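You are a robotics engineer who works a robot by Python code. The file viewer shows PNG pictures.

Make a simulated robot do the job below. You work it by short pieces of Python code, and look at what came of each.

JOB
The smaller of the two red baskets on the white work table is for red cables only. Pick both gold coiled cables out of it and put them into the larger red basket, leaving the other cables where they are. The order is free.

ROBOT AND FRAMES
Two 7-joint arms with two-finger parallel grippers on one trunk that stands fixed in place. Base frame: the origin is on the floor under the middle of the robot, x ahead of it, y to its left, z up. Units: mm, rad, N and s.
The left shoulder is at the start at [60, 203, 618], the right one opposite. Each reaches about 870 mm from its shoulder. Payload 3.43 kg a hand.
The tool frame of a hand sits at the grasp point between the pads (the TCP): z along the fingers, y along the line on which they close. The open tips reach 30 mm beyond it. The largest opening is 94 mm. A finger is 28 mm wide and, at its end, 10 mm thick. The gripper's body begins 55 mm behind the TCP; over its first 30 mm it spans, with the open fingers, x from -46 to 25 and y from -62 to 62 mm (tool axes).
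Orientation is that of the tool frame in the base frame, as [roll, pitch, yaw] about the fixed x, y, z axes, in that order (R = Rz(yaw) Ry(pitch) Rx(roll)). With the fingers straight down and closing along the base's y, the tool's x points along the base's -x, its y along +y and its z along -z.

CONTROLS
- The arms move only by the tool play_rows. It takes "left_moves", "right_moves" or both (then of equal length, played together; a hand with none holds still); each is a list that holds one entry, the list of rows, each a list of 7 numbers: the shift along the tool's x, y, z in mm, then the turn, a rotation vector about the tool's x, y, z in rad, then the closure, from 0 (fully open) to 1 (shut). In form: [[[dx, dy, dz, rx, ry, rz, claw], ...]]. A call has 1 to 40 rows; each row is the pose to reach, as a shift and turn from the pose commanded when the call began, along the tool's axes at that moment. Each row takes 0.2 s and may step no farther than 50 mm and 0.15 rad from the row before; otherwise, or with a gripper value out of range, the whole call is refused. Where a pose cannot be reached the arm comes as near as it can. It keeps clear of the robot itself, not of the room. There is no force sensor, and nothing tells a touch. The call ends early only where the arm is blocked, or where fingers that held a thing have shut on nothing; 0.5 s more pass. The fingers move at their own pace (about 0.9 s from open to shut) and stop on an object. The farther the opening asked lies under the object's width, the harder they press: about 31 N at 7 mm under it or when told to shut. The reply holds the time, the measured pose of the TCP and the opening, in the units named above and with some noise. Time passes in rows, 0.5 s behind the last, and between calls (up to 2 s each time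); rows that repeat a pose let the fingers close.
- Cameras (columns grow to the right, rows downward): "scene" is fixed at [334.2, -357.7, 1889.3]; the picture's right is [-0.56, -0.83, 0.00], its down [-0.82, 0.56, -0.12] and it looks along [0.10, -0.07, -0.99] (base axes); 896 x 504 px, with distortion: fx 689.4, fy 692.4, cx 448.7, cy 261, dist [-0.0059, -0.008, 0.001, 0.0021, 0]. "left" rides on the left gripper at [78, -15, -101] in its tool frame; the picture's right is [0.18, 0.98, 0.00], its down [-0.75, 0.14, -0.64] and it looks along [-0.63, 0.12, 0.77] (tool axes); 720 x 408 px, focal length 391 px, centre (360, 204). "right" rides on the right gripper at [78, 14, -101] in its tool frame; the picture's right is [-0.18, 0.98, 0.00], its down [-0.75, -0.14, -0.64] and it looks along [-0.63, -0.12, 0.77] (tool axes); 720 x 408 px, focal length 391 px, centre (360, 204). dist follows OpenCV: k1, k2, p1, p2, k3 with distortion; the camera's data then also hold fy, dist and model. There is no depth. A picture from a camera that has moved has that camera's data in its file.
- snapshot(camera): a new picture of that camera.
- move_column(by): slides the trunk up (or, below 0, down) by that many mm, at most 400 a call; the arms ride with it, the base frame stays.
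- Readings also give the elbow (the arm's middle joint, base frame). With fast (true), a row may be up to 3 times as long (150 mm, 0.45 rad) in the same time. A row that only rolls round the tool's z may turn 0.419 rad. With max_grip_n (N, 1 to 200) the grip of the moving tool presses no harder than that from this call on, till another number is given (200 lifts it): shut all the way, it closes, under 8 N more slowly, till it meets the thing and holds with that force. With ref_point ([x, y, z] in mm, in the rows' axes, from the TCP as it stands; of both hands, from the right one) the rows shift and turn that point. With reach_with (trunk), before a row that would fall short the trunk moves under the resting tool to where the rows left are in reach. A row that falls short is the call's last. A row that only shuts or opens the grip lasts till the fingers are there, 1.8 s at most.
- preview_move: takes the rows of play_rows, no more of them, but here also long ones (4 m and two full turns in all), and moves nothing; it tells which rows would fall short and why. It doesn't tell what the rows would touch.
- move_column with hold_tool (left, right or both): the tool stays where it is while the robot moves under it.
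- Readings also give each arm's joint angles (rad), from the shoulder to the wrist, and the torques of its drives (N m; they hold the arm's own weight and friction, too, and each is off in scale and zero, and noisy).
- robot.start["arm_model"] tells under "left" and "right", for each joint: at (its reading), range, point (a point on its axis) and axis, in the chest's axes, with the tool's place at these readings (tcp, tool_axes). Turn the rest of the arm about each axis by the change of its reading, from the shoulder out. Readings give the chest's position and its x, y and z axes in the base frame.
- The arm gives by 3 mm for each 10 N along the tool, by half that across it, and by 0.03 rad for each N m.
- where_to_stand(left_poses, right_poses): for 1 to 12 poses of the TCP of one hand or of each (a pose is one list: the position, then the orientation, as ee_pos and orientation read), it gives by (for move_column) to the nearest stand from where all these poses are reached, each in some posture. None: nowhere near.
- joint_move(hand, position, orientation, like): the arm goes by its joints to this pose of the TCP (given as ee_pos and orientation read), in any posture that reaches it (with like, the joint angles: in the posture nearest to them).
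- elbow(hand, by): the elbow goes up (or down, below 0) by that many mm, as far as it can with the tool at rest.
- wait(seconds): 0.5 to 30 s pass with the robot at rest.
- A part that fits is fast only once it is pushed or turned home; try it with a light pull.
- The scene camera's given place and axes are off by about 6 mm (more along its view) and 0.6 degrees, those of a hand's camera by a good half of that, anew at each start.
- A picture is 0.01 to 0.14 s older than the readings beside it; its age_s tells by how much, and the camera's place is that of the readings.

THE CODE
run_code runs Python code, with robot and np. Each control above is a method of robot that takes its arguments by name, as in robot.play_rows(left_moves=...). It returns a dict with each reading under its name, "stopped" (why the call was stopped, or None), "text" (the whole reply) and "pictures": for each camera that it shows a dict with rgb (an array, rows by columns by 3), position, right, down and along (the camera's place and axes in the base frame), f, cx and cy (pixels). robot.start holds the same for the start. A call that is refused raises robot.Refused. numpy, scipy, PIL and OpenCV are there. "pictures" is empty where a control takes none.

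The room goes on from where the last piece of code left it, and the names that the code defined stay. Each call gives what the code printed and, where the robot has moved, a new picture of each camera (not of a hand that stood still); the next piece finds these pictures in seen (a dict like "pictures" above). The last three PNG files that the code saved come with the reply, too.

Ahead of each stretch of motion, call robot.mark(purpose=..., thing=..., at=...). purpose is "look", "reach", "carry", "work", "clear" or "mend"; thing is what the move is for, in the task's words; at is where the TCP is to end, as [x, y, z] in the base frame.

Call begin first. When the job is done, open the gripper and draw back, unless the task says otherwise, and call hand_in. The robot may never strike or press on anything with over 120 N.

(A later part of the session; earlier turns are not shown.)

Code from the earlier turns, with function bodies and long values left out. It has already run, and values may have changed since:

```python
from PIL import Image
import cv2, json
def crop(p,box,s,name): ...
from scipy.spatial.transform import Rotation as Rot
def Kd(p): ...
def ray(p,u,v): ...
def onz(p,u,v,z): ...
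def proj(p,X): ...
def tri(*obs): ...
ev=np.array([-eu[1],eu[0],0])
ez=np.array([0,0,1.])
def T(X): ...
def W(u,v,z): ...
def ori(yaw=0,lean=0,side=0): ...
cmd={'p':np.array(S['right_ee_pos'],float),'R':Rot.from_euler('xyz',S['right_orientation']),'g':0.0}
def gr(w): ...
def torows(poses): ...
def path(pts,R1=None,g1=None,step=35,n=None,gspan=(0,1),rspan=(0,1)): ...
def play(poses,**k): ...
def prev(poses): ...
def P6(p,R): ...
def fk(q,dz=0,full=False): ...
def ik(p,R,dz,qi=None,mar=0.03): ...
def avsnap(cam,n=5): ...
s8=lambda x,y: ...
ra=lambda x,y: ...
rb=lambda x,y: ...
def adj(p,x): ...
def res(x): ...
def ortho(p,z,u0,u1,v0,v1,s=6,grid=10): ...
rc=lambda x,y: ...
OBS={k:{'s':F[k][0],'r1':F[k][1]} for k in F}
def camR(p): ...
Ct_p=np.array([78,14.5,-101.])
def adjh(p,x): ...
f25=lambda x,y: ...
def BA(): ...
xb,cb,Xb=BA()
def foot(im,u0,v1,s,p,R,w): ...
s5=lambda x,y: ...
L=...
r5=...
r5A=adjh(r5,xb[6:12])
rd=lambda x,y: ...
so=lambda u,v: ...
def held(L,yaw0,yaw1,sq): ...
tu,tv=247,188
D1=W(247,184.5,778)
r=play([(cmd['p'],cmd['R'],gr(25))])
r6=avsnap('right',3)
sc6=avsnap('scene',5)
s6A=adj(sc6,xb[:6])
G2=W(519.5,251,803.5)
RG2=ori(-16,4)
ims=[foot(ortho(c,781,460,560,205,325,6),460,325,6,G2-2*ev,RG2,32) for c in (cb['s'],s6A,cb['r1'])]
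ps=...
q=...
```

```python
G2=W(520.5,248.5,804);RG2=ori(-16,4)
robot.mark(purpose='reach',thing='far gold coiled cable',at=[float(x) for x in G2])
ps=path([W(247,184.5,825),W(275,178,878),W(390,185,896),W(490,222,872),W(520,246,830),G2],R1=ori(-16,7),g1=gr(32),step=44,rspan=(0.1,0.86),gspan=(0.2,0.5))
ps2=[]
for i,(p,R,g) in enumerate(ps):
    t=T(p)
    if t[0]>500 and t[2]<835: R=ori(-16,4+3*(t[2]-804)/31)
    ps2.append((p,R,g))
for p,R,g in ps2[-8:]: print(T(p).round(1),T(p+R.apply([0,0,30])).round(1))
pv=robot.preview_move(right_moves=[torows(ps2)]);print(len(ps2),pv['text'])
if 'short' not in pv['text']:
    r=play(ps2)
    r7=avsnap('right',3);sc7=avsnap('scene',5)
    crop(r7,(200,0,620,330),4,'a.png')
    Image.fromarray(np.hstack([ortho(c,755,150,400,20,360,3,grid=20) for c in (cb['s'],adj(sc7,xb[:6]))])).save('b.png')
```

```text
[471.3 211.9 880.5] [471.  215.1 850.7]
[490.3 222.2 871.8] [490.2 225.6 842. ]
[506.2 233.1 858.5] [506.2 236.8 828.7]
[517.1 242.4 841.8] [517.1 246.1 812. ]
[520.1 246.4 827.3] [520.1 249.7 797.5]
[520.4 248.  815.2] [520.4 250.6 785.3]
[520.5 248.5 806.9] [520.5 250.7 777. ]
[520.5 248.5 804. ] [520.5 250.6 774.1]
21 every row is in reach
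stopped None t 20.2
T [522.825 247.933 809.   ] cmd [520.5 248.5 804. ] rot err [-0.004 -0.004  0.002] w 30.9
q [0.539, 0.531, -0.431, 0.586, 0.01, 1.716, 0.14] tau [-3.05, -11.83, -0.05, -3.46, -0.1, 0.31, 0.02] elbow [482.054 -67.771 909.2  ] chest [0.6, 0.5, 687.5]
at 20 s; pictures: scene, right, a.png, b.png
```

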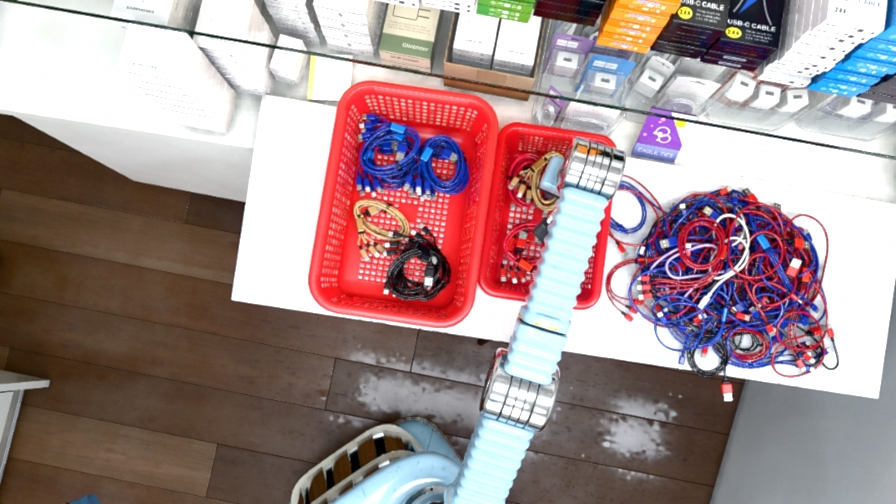

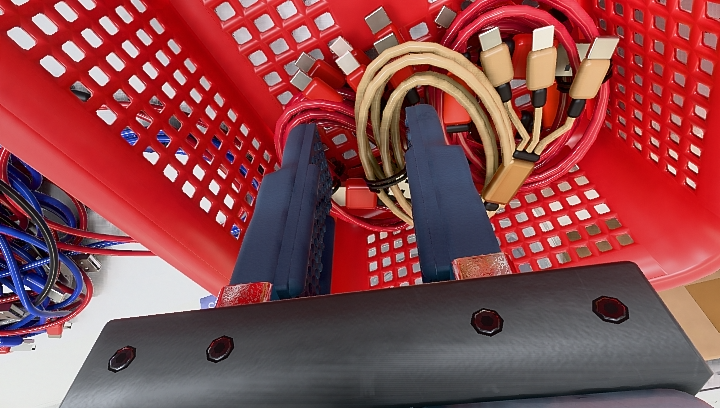

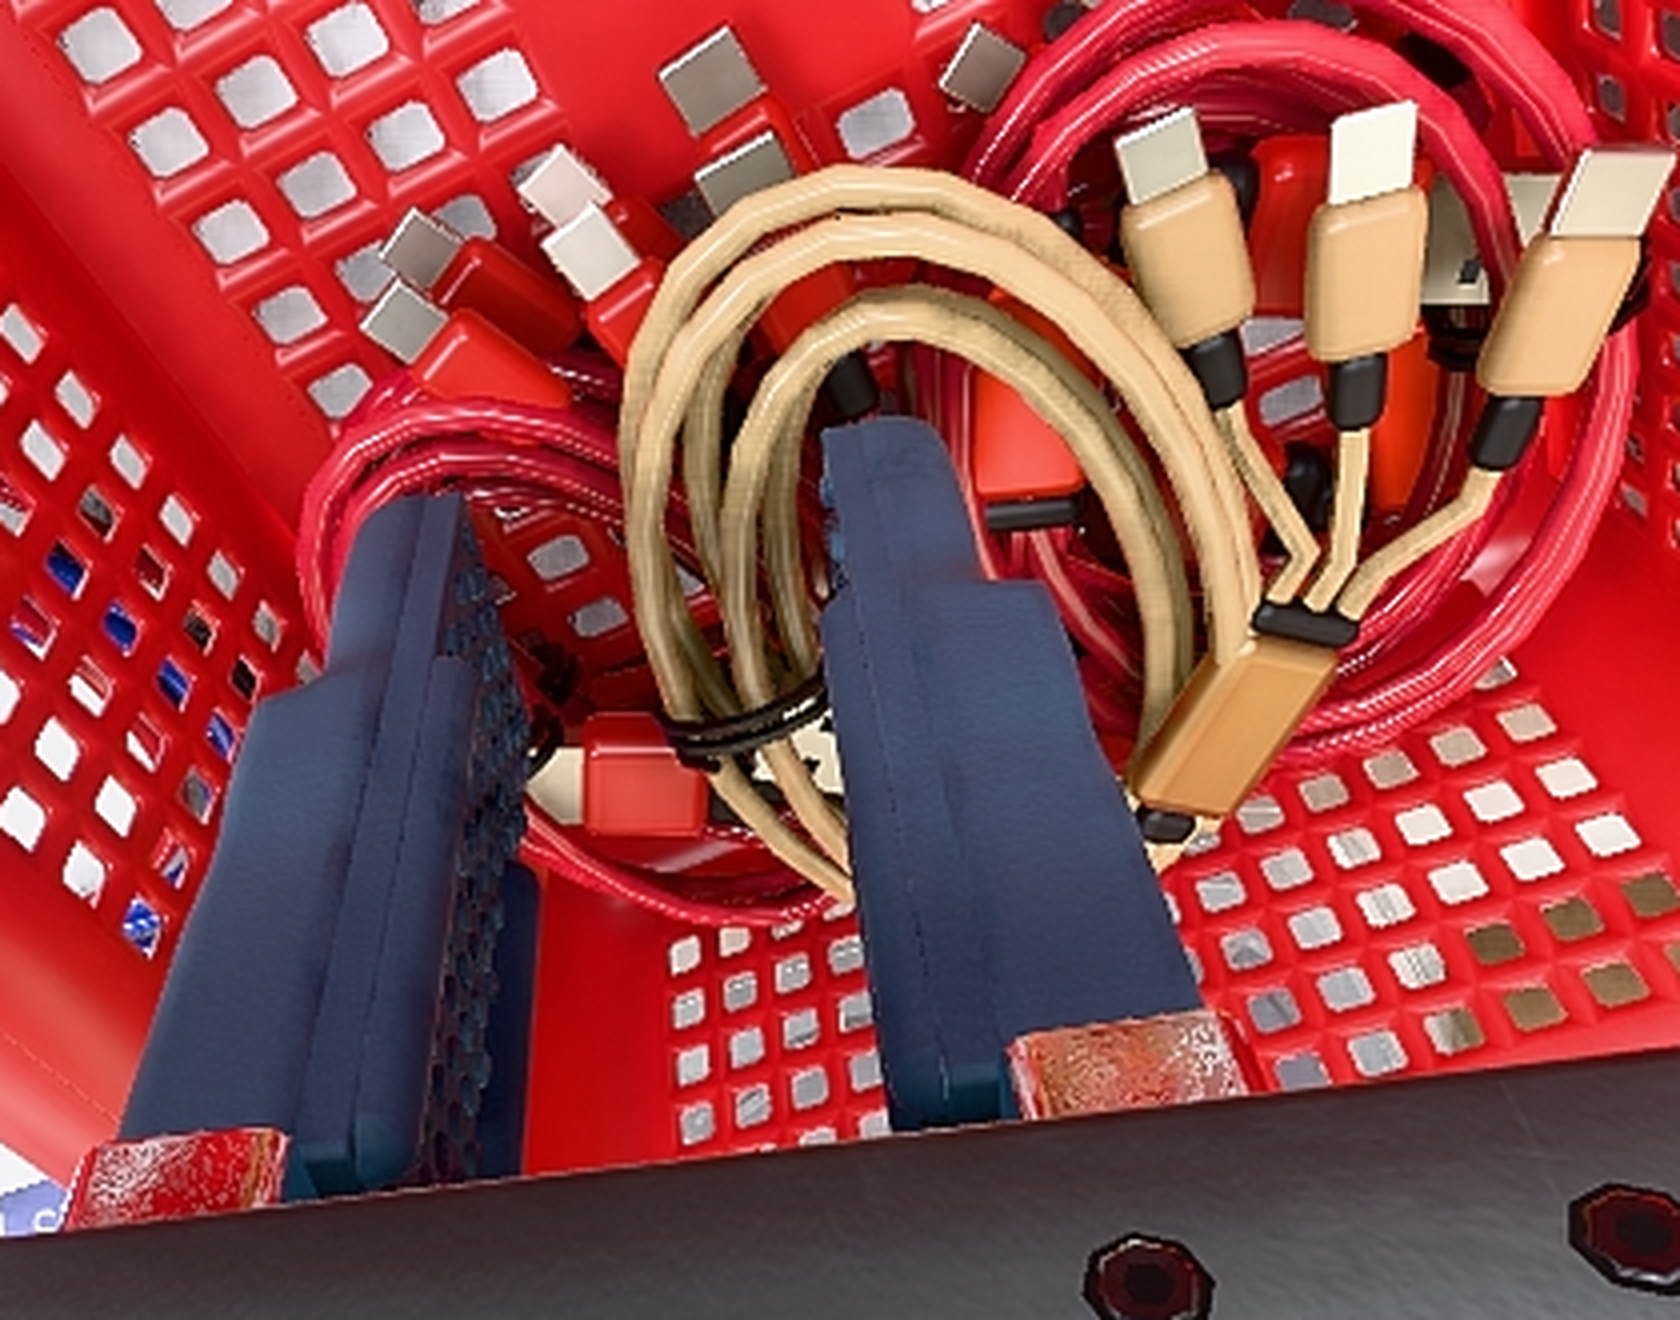

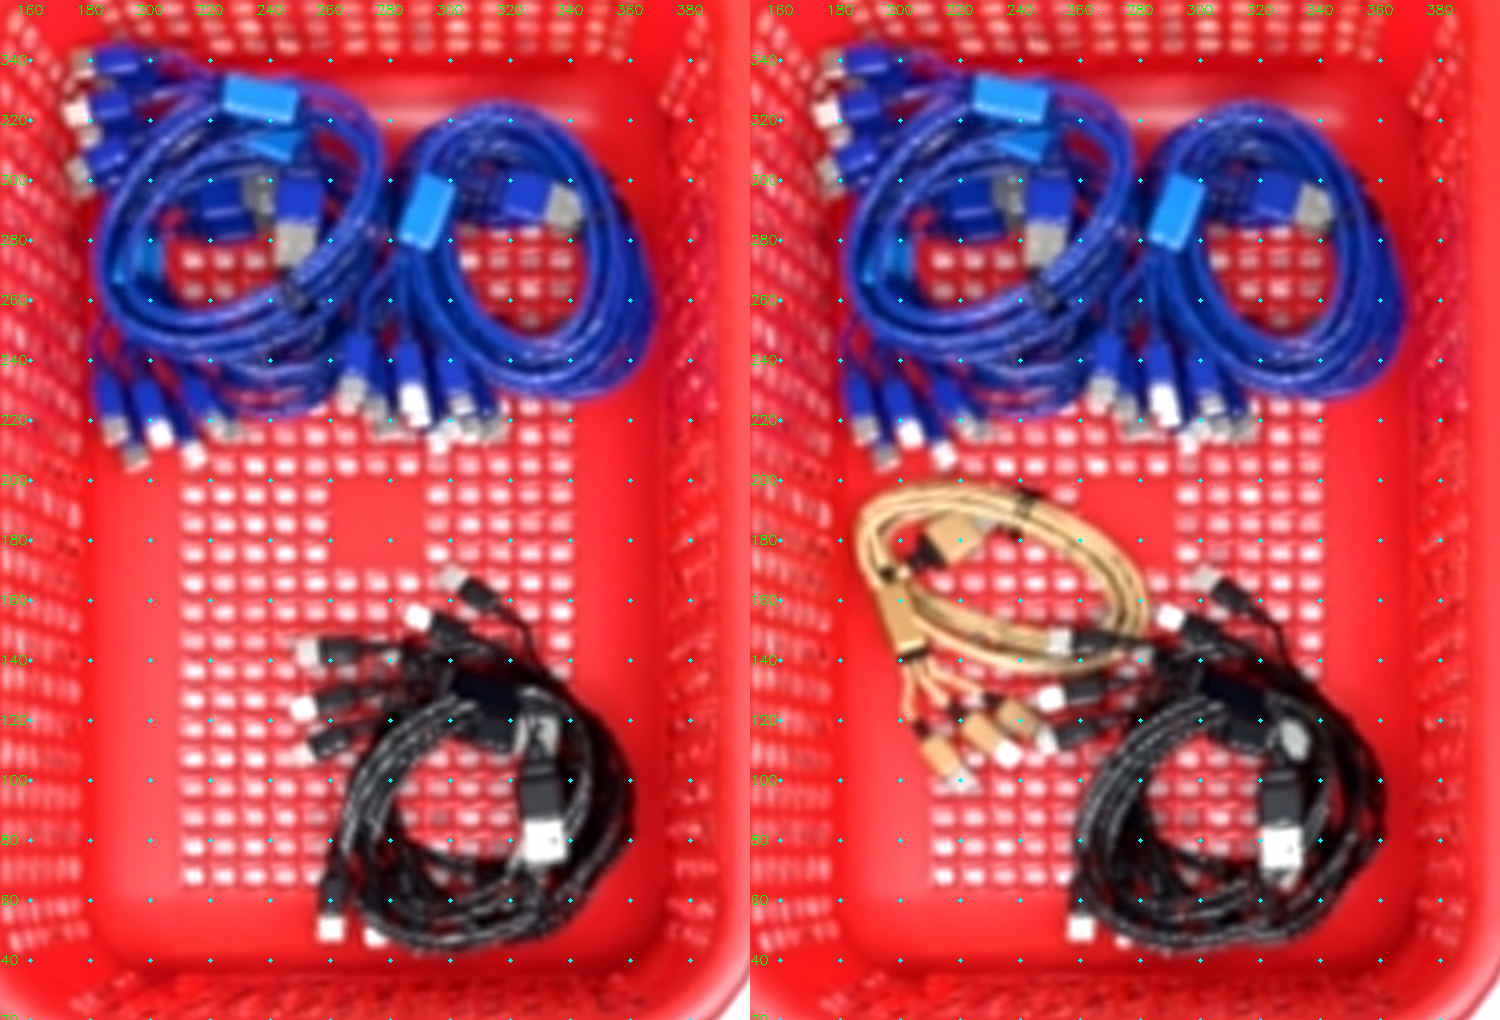

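```python
r7A=adjh(r7,xb[6:12])
Rm=Rot.from_euler('xyz',r['right_orientation']);pm=r7['position']-Rm.apply(Ct_p);print(T(pm))
for k,uv in {'2At':(1612,194),'2Bt':(1372,152),'2Ct':(1162,157),'2sp':(1240,730),'2tie':(745,728),'r2w':(590,250),'r2x':(403,320),'r2usb':(645,785)}.items():
    print(k,T(Xb[k]).round(1),T(onz(r7A,*rc(*uv),Xb[k][2])).round(1), T(tri((cb['s'],*OBS[k]['s']),(r7A,*rc(*uv)))[0]).round(1))
ims=[foot(ortho(c,780,460,560,205,325,6),460,325,6,pm,Rm,31) for c in (cb['s'],adj(sc7,xb[:6]),r7A)]
Image.fromarray(np.hstack(ims)).save('a.png')
```

```text
[522.487 246.56  809.975]
2At [438.6 249.6 782. ] [438.5 248.4 782. ] [438.2 249.6 780.7]
2Bt [455.1 239.  778.9] [454.4 237.9 778.9] [454.5 238.7 778.3]
2Ct [470.5 232.1 776.9] [469.2 231.6 776.9] [470.  231.2 778.8]
2sp [478.2 292.9 783.5] [476.7 290.1 783.5] [477.7 293.4 780.9]
2tie [523.4 267.2 784.8] [521.3 264.9 784.8] [523.5 268.7 780. ]
r2w [517.1 217.7 771. ] [514.9 219.7 771. ] [514.9 216.8 777.4]
r2x [535.4 216.9 769.6] [533.2 218.3 769.6] [534.6 218.2 767.7]
r2usb [543.2 282.4 766.6] [540.4 282.5 766.6] [542.2 283.3 765.2]
at 20 s; pictures: a.png
```

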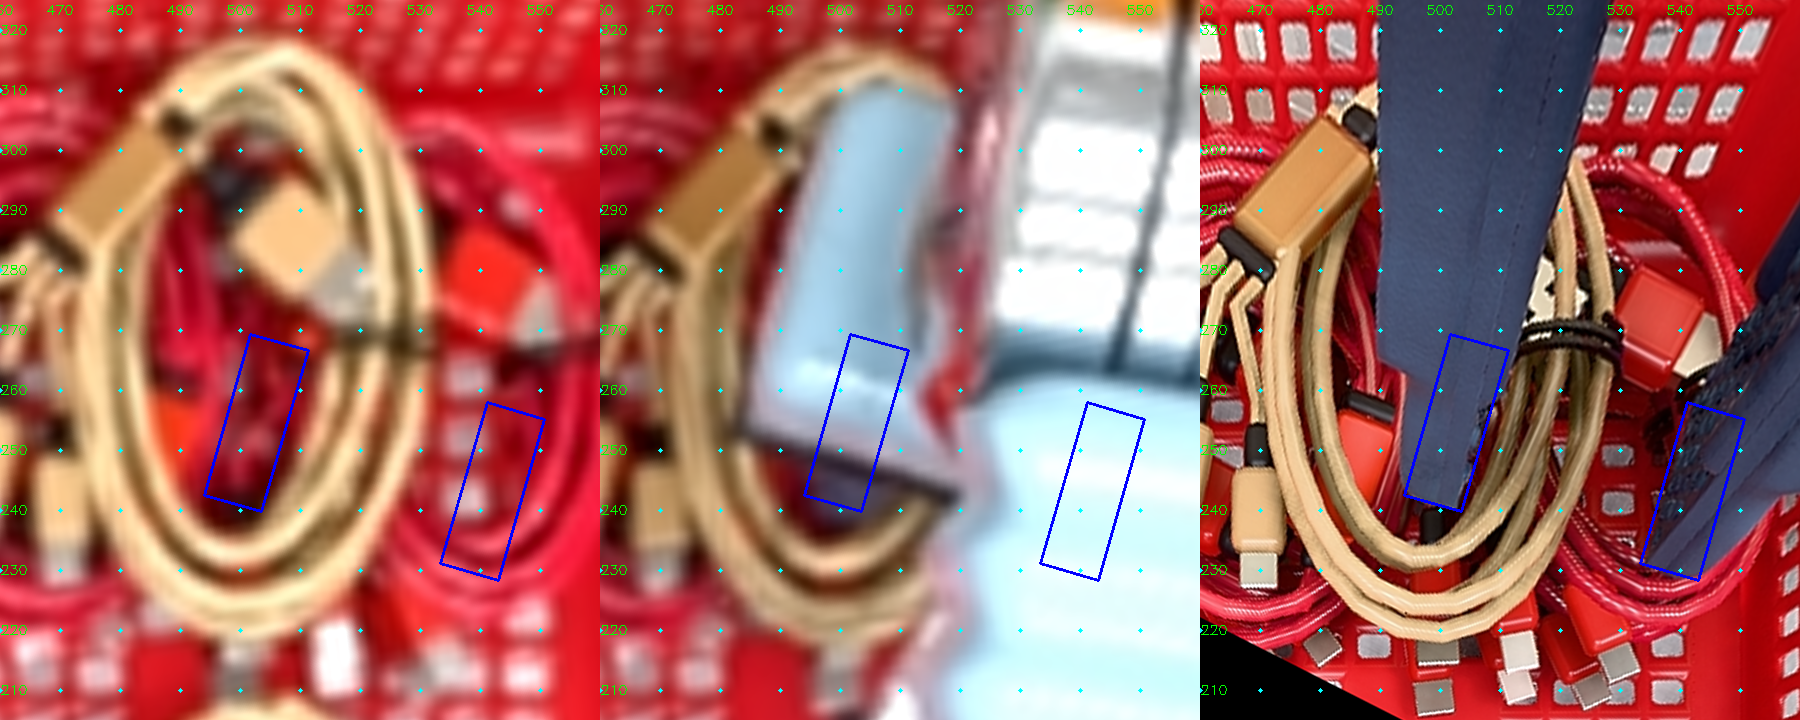

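```python
G2=W(518,251.5,804)
robot.mark(purpose='mend',thing='far gold coiled cable',at=[float(x) for x in G2])
g_=cmd['g']
ps=[(W(520,249,812),RG2,g_),(W(518,251.5,812),RG2,g_),(W(518,251.5,807),RG2,g_),(G2,RG2,g_)]
r=play(ps)
r8=avsnap('right',3)
crop(r8,(200,0,620,330),4,'a.png')
```

```text
stopped None t 21.5
T [519.857 251.864 806.2  ] cmd [518.  251.5 804. ] rot err [-0.002  0.001 -0.002] w 31.1
q [0.546, 0.553, -0.428, 0.548, 0.014, 1.735, 0.141] tau [-4.53, -17.96, -0.01, -6.7, -0.02, -0.05, 0.0] elbow [479.415 -62.578 904.1  ] chest [1.0, 0.0, 687.2]
at 22 s; pictures: scene, right, a.png
```

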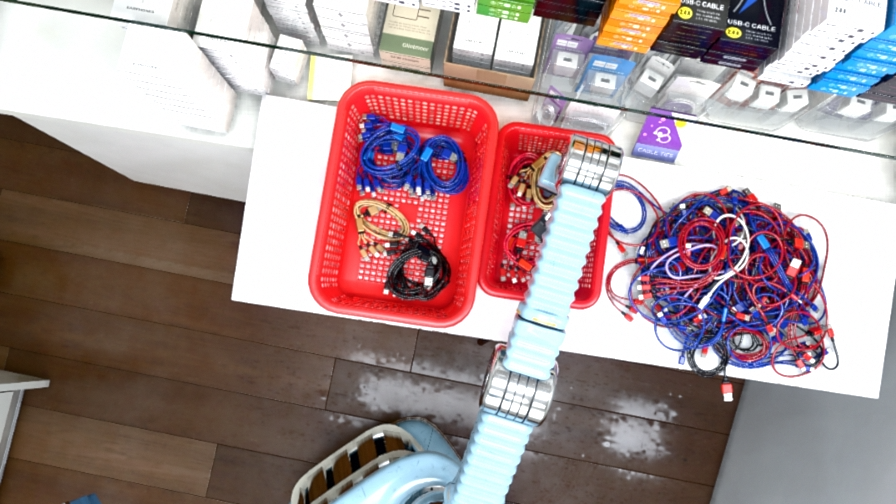

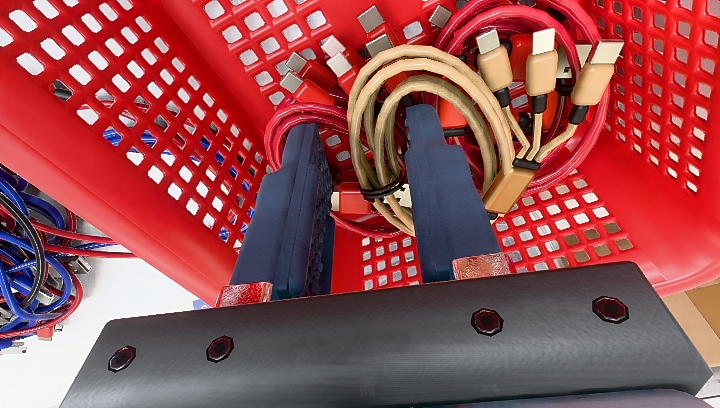

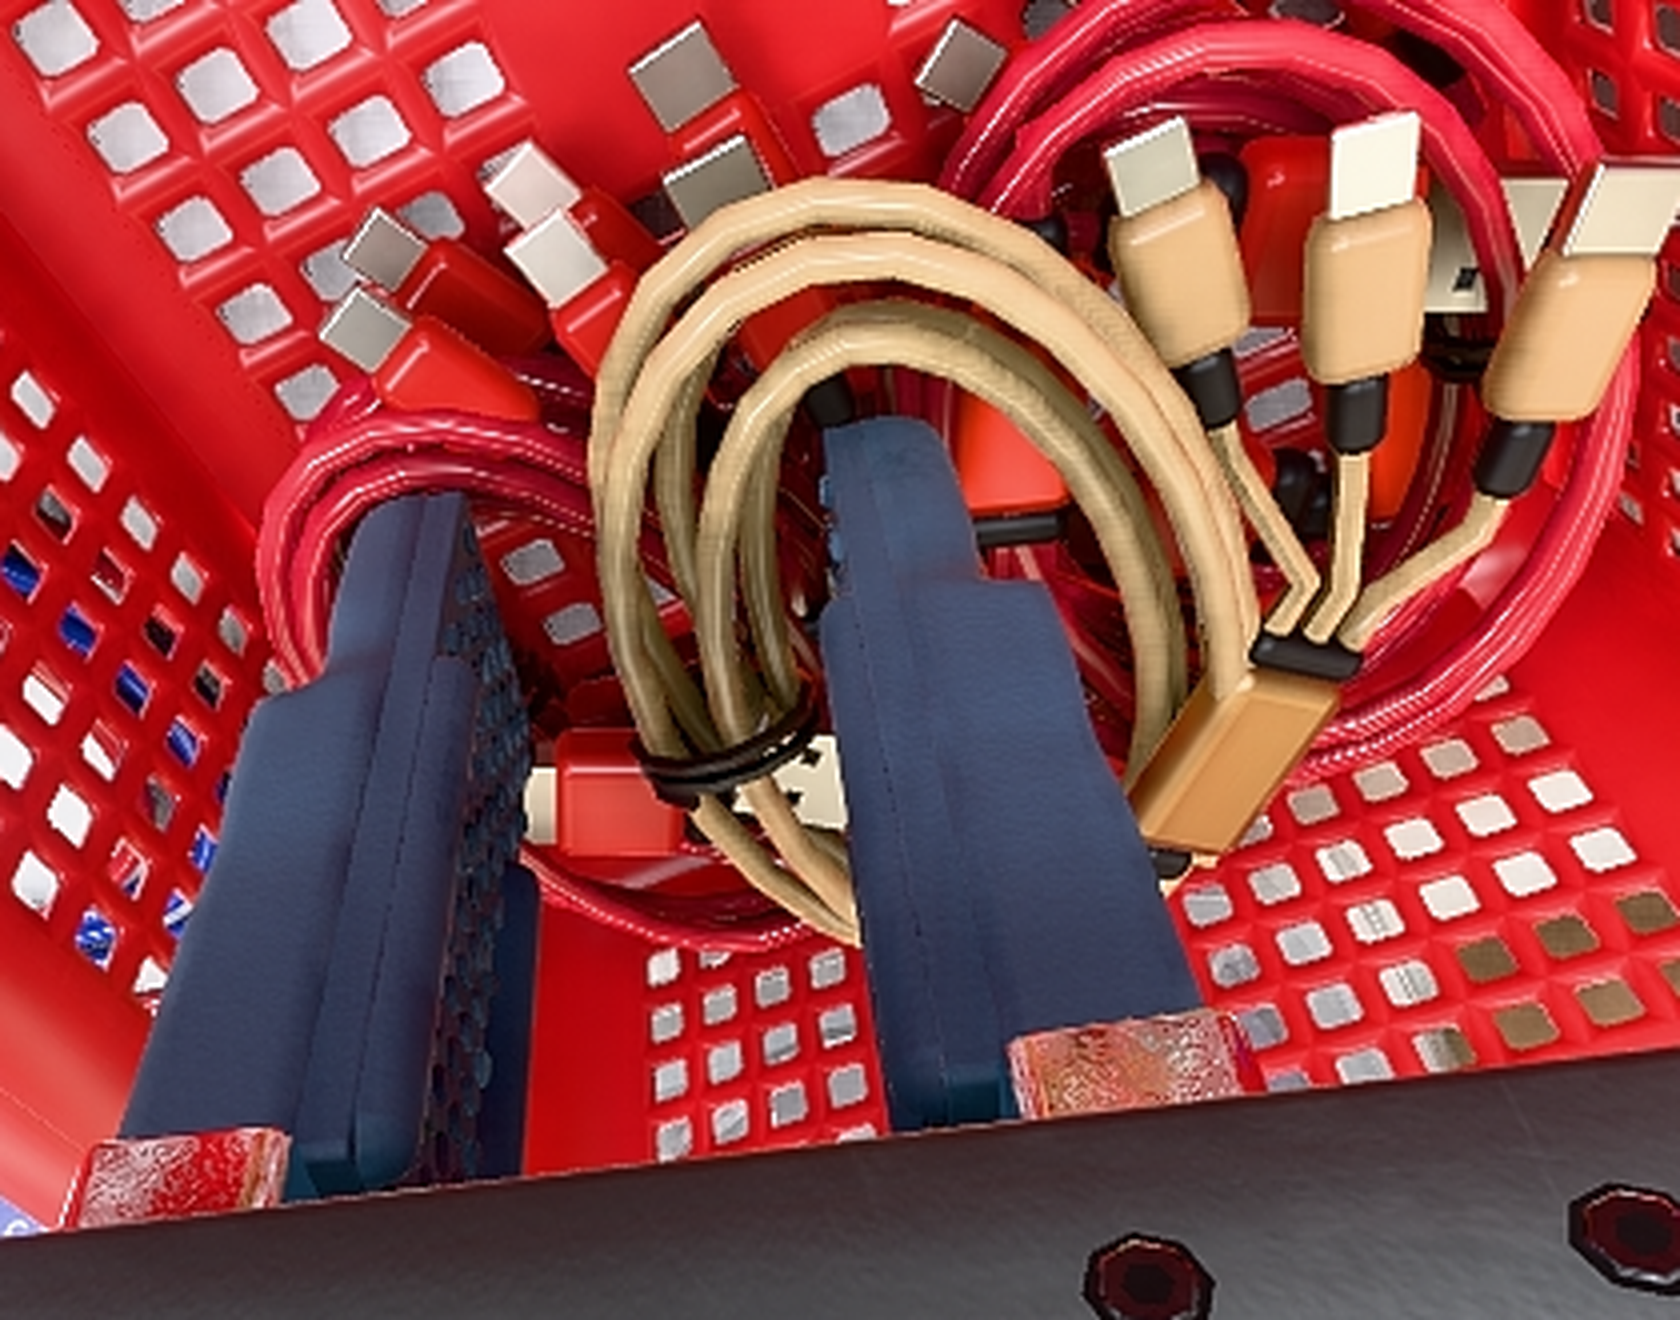

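```python
G2=W(518,251.5,802.8)
robot.mark(purpose='reach',thing='far gold coiled cable',at=[float(x) for x in G2])
r=play([(G2,RG2,cmd['g']),(G2,RG2,1.0)])
r9=avsnap('right',3)
crop(r9,(200,0,620,330),3,'a.png')
```

```text
stopped None t 22.4
T [519.491 251.524 805.9  ] cmd [518.  251.5 802.8] rot err [-0.     0.002 -0.002] w 13.5
q [0.55, 0.557, -0.428, 0.545, 0.016, 1.737, 0.141] tau [-4.19, -17.26, 0.11, -6.17, 0.09, -0.06, 0.0] elbow [478.573 -62.406 901.4  ] chest [1.0, 0.1, 687.3]
at 22 s; pictures: scene, right, a.png
```

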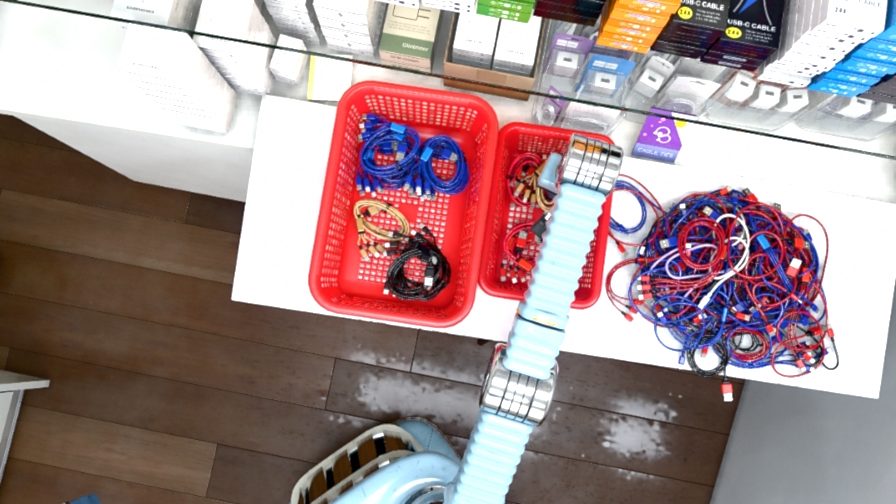

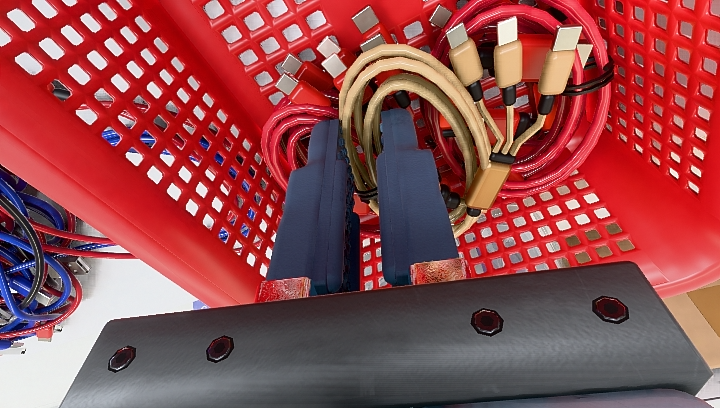

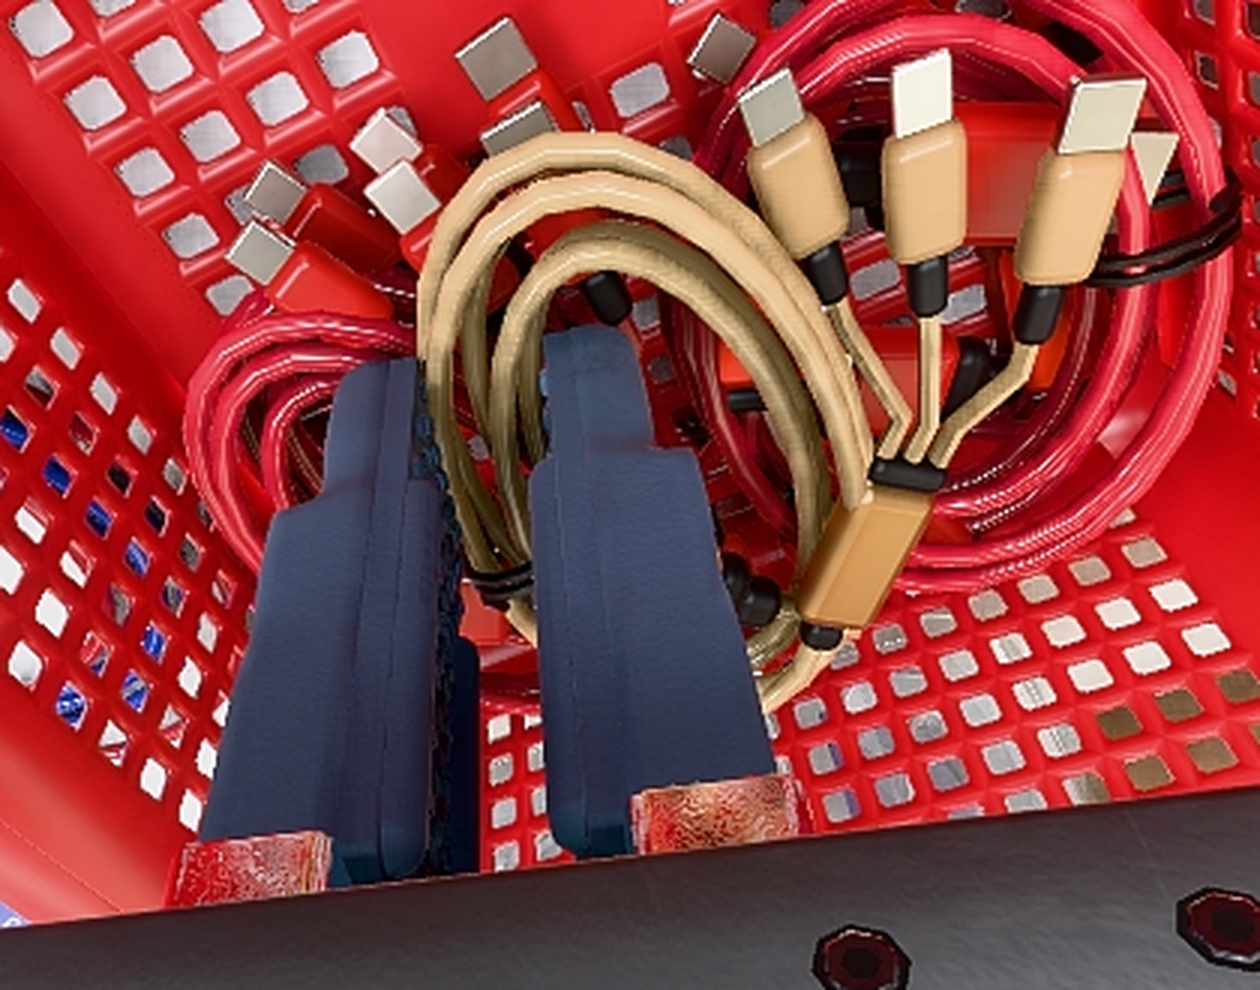

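```python
robot.mark(purpose='carry',thing='far gold coiled cable to the larger red basket',at=[float(x) for x in W(245,186,794)])
ps=path([W(517,247,835),W(508,222,872),W(492,195,898)],R1=ori(-12,8),step=32)
pv=robot.preview_move(right_moves=[torows(ps)]);print(len(ps),pv['text'])
if 'short' not in pv['text']:
    r=play(ps)
    r10=avsnap('right',3);sc10=avsnap('scene',5)
    crop(r10,(200,0,620,330),3,'a.png')
    crop(sc10,(470,130,630,320),5,'b.png')
```

```text
6 every row is in reach
stopped None t 24.1
T [493.325 196.522 901.2  ] cmd [492. 195. 898.] rot err [-0.002  0.003  0.004] w 10.7
q [0.332, 0.36, -0.485, 0.625, -0.079, 1.81, 0.148] tau [-3.3, -13.39, 0.75, -6.46, 0.1, -0.06, 0.01] elbow [ 474.25  -116.093  956.2  ] chest [0.9, 0.1, 687.6]
at 24 s; pictures: scene, right, a.png, b.png
```

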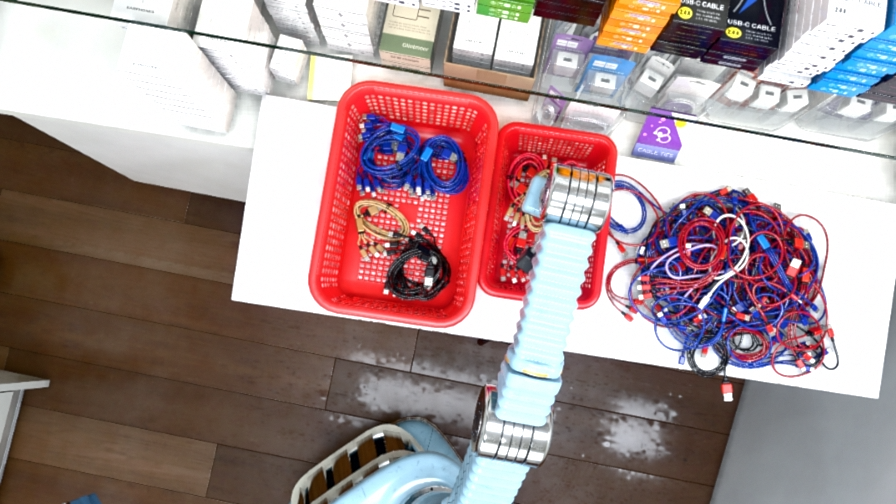

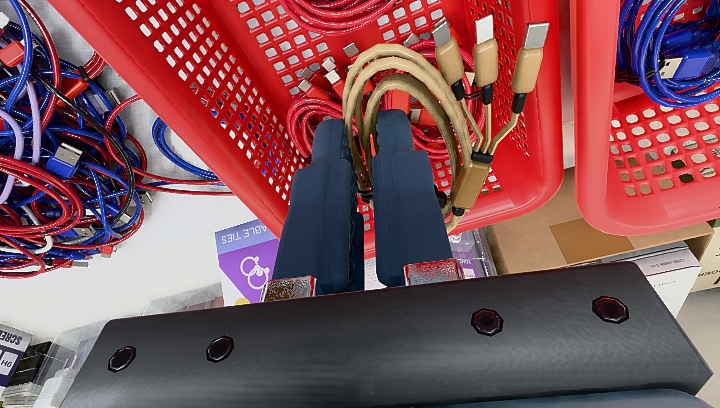

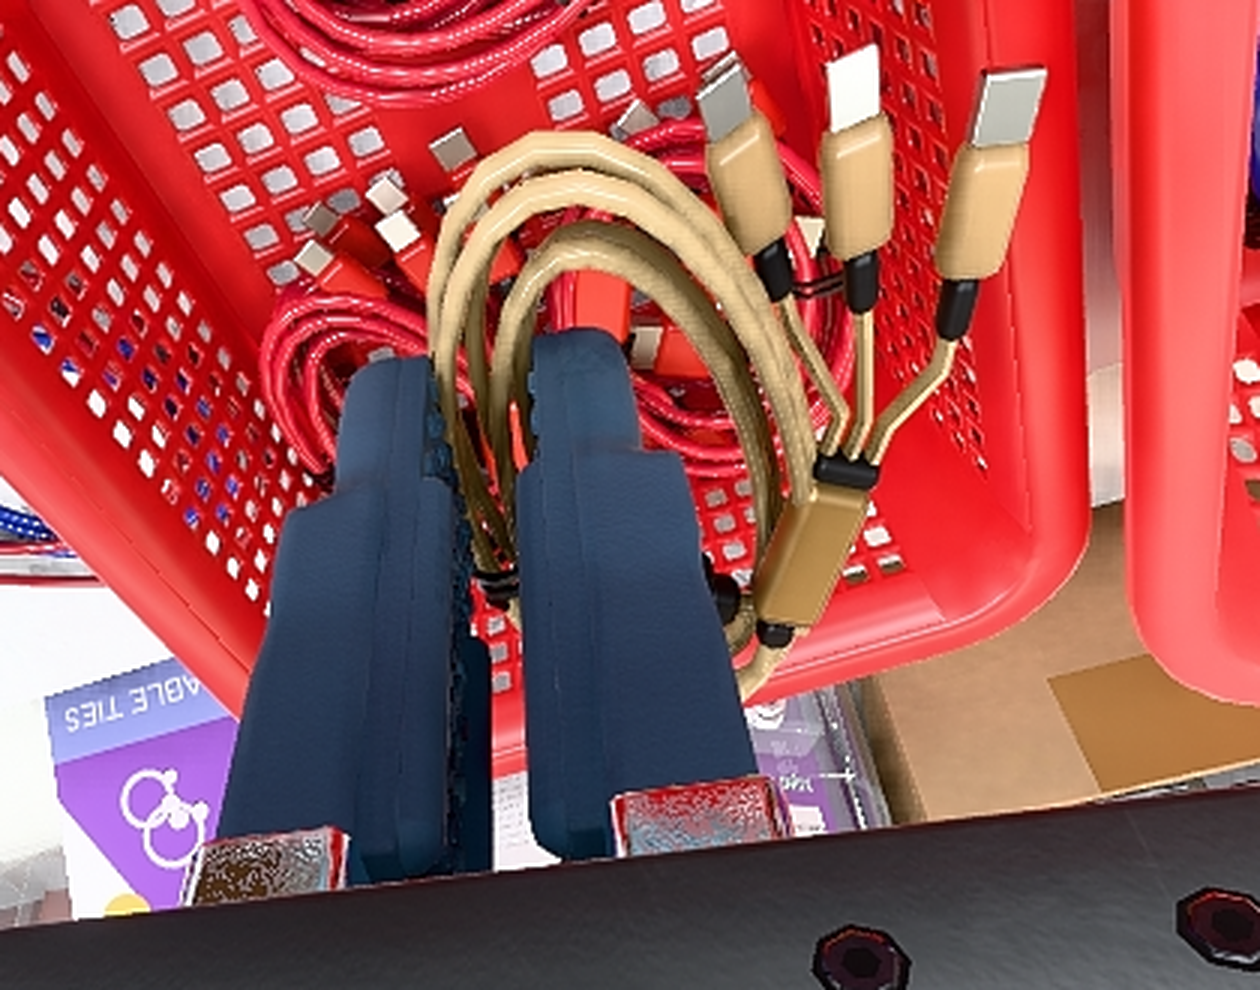

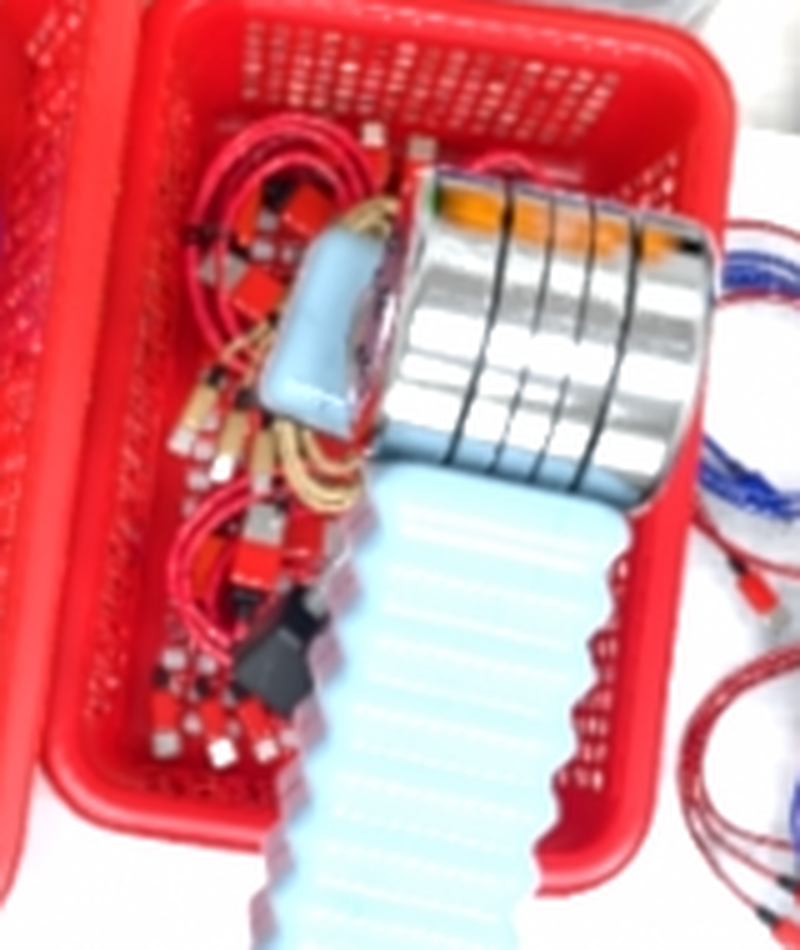

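```python
g=ortho(cb['s'],781,425,540,215,322,1,grid=0).astype(int)
mg=(g[...,0]>200)&(g[...,1]>150)&(g[...,0]-g[...,2]>45)&(g[...,1]-g[...,2]>25)
yy,xx=np.nonzero(mg);pin=np.array([521,251.5]);L2=np.c_[425+xx,322-yy]-pin
for k in ('2At','2Bt','2Ct'):
    c=T(Xb[k])[:2]-pin;L2=np.r_[L2,[[c[0]+5*np.cos(t),c[1]+5*np.sin(t)] for t in np.arange(0,6.3,.15)]]
s10=adj(sc10,xb[:6])
ims=[]
tu,tv,th=243,186,66
for z,sq in [(788,.74),(765,1)]:
    im=ortho(s10,z,160,310,90,260,5)
    for a in held(L2[::3],-16,-16+th,sq): cv2.circle(im,(int((tu+a[0]-160)*5),int((260-tv-a[1])*5)),1,(0,255,0),-1)
    ims.append(foot(im,160,260,5,W(tu,tv,780),ori(th-16),26))
Image.fromarray(np.hstack(ims)).save('a.png')
```

```text
at 24 s; pictures: a.png
```

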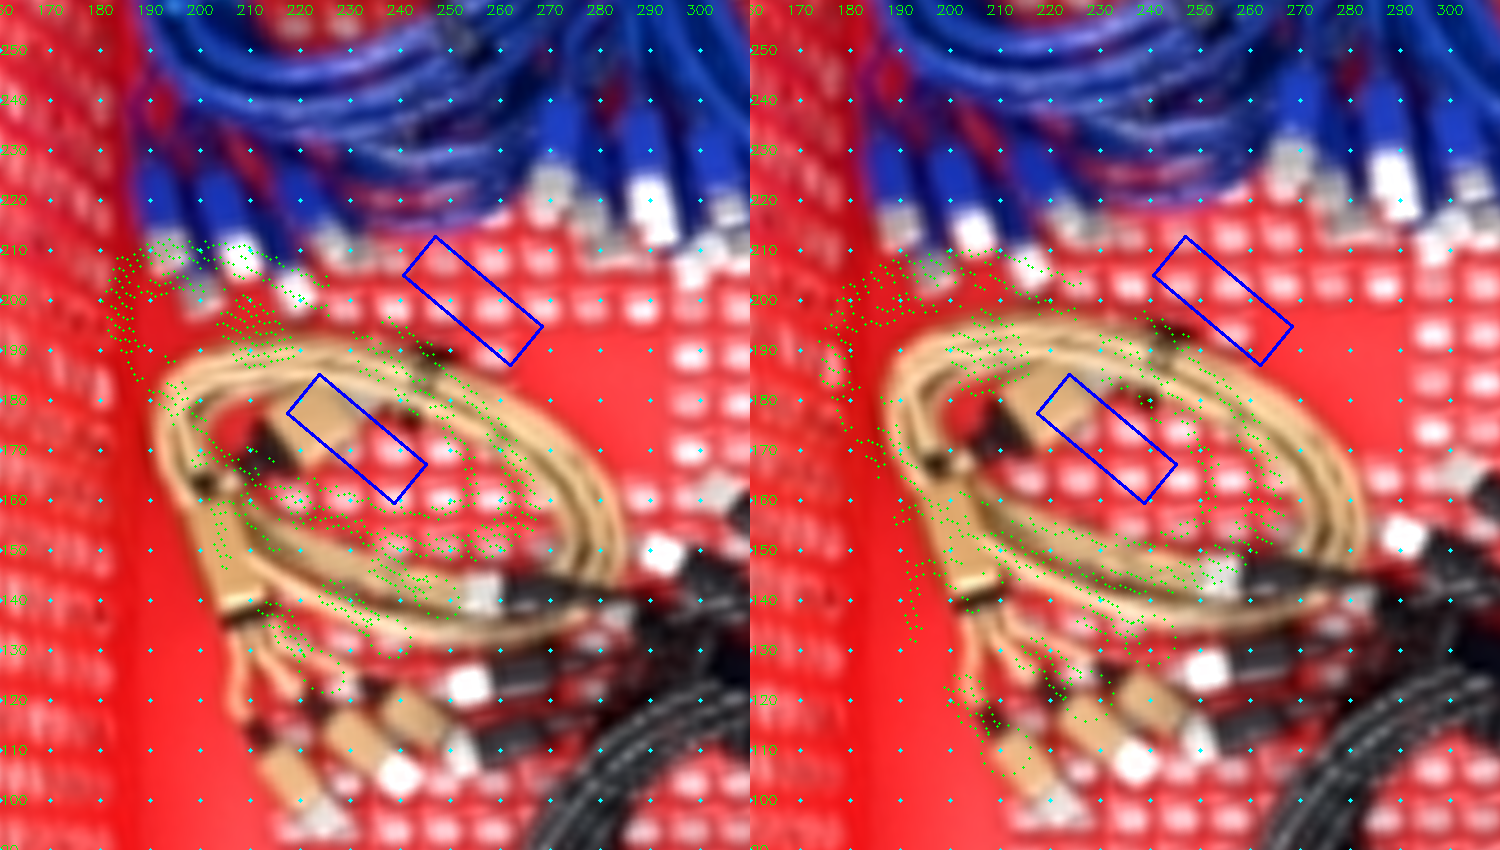

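```python
RD2=Rot.from_rotvec(ez*np.radians(69))*RG2
off=-RD2.apply([0,0,30])*[1,1,0]
D2=W(248.5,188,794)+off
robot.mark(purpose='carry',thing='far gold coiled cable to the larger red basket',at=[float(x) for x in D2])
ps=path([W(390,182,903),W(300,184,884),W(251,192.5,840)+off,W(247,192.5,812)+off,D2],R1=RD2,step=38,rspan=(0,0.85))
for p,R,g in ps[-9:]: print(T(p+R.apply([0,0,30])).round(1))
pv=robot.preview_move(right_moves=[torows(ps)]);print(len(ps),pv['text'])
if 'short' not in pv['text']:
    r=play(ps)
    r11=avsnap('right',3)
    crop(r11,(160,0,640,330),3,'a.png')
```

```text
[337.1 185.1 866.4]
[309.4 185.5 858.3]
[285.2 186.9 847.6]
[263.2 190.7 829.9]
[251.2 192.5 810.9]
[247.6 192.5 792. ]
[247.1 192.  776.8]
[248.  189.2 767.4]
[248.5 188.  764.1]
16 every row is in reach
stopped None t 27.6
T [251.776 185.653 798.6  ] cmd [250.454 187.25  794.   ] rot err [-0.002  0.002 -0.001] w 10.6
q [0.059, 0.501, -0.25, 0.918, -0.168, 1.585, -0.473] tau [-5.2, -13.47, 1.64, -5.01, 0.18, 0.28, -0.01] elbow [ 397.003 -105.945  949.6  ] chest [1.1, 0.5, 687.7]
at 28 s; pictures: scene, right, a.png
```

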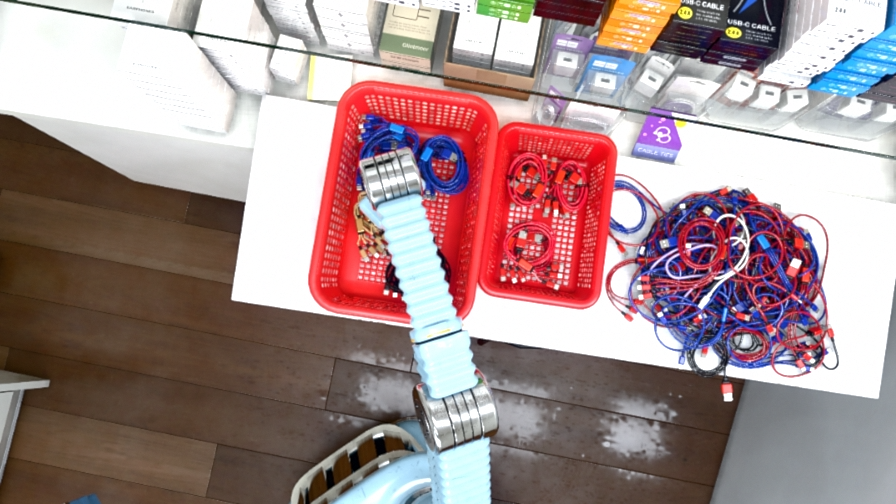

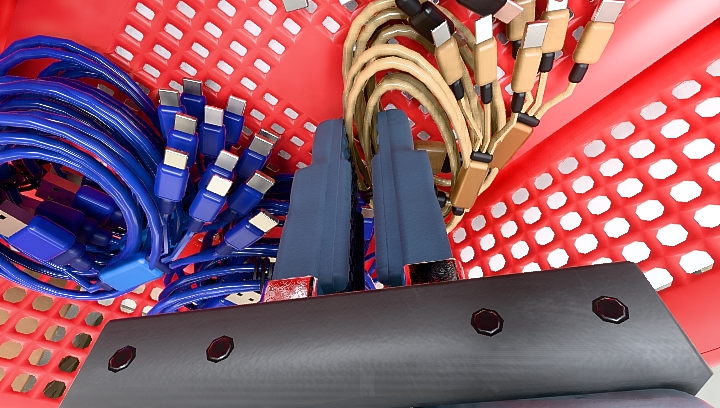

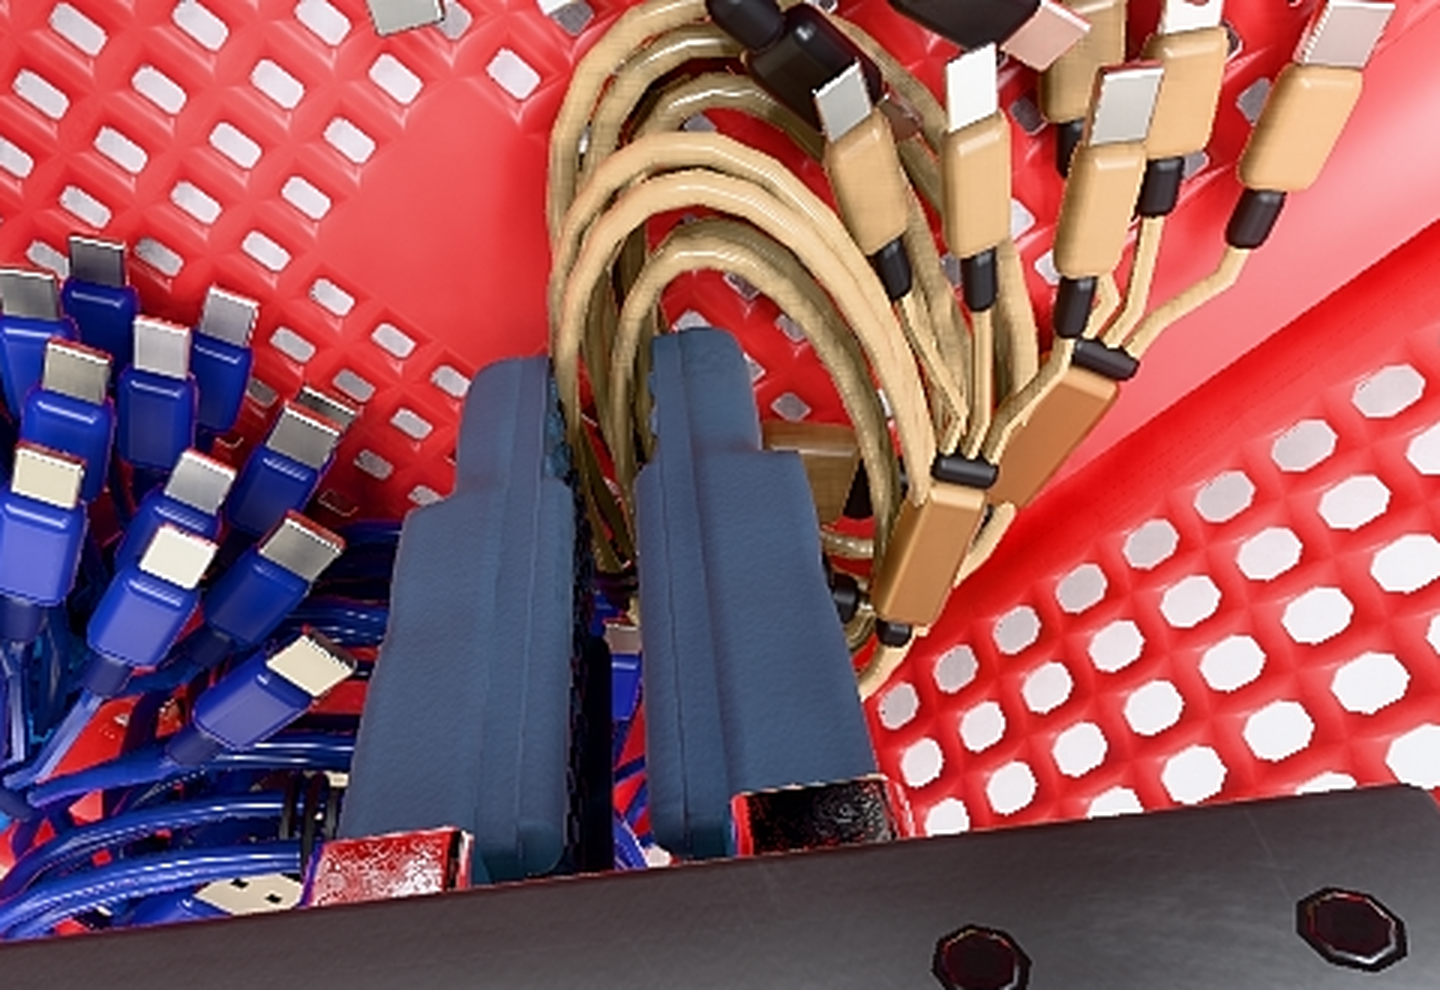

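```python
sc11=avsnap('scene',6);s11=adj(sc11,xb[:6]);r11=avsnap('right',5);r11A=adjh(r11,xb[6:12])
Image.fromarray(np.hstack([ortho(c,775,160,390,20,260,4,grid=20) for c in (s10,s11)])).save('a.png')
im=r11['rgb'].astype(float);im=(255*(im/255)**0.6).astype(np.uint8)
crop(im,(330,0,600,150),6,'b.png')
re=lambda x,y:(160+x/3-.5,y/3-.5)
for z in (760,765,770,775,780):
    print(z,'goldC',T(onz(r11A,*re(843,98),z)).round(1),'blk1 tip',T(onz(r11A,*re(900,115),z)).round(1),'blk1 body',T(onz(r11A,*re(810,55),z)).round(1),'blk2 tip',T(onz(r11A,*re(1045,35),z)).round(1))
Image.fromarray(ortho(r11A,770,170,310,90,240,7)).save('c.png')
```

```text
760 goldC [258.9 138.9 760. ] blk1 tip [252.7 135.8 760. ] blk1 body [265.1 138.4 760. ] blk2 tip [247.8 120.2 760. ]
765 goldC [261.  138.3 765. ] blk1 tip [255.  135.4 765. ] blk1 body [266.9 137.9 765. ] blk2 tip [250.4 120.4 765. ]
770 goldC [263.1 137.8 770. ] blk1 tip [257.4 135.  770. ] blk1 body [268.8 137.3 770. ] blk2 tip [252.9 120.5 770. ]
775 goldC [265.2 137.2 775. ] blk1 tip [259.7 134.5 775. ] blk1 body [270.7 136.8 775. ] blk2 tip [255.4 120.7 775. ]
780 goldC [267.3 136.7 780. ] blk1 tip [262.  134.1 780. ] blk1 body [272.5 136.3 780. ] blk2 tip [257.9 120.9 780. ]
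at 28 s; pictures: a.png, b.png, c.png
```

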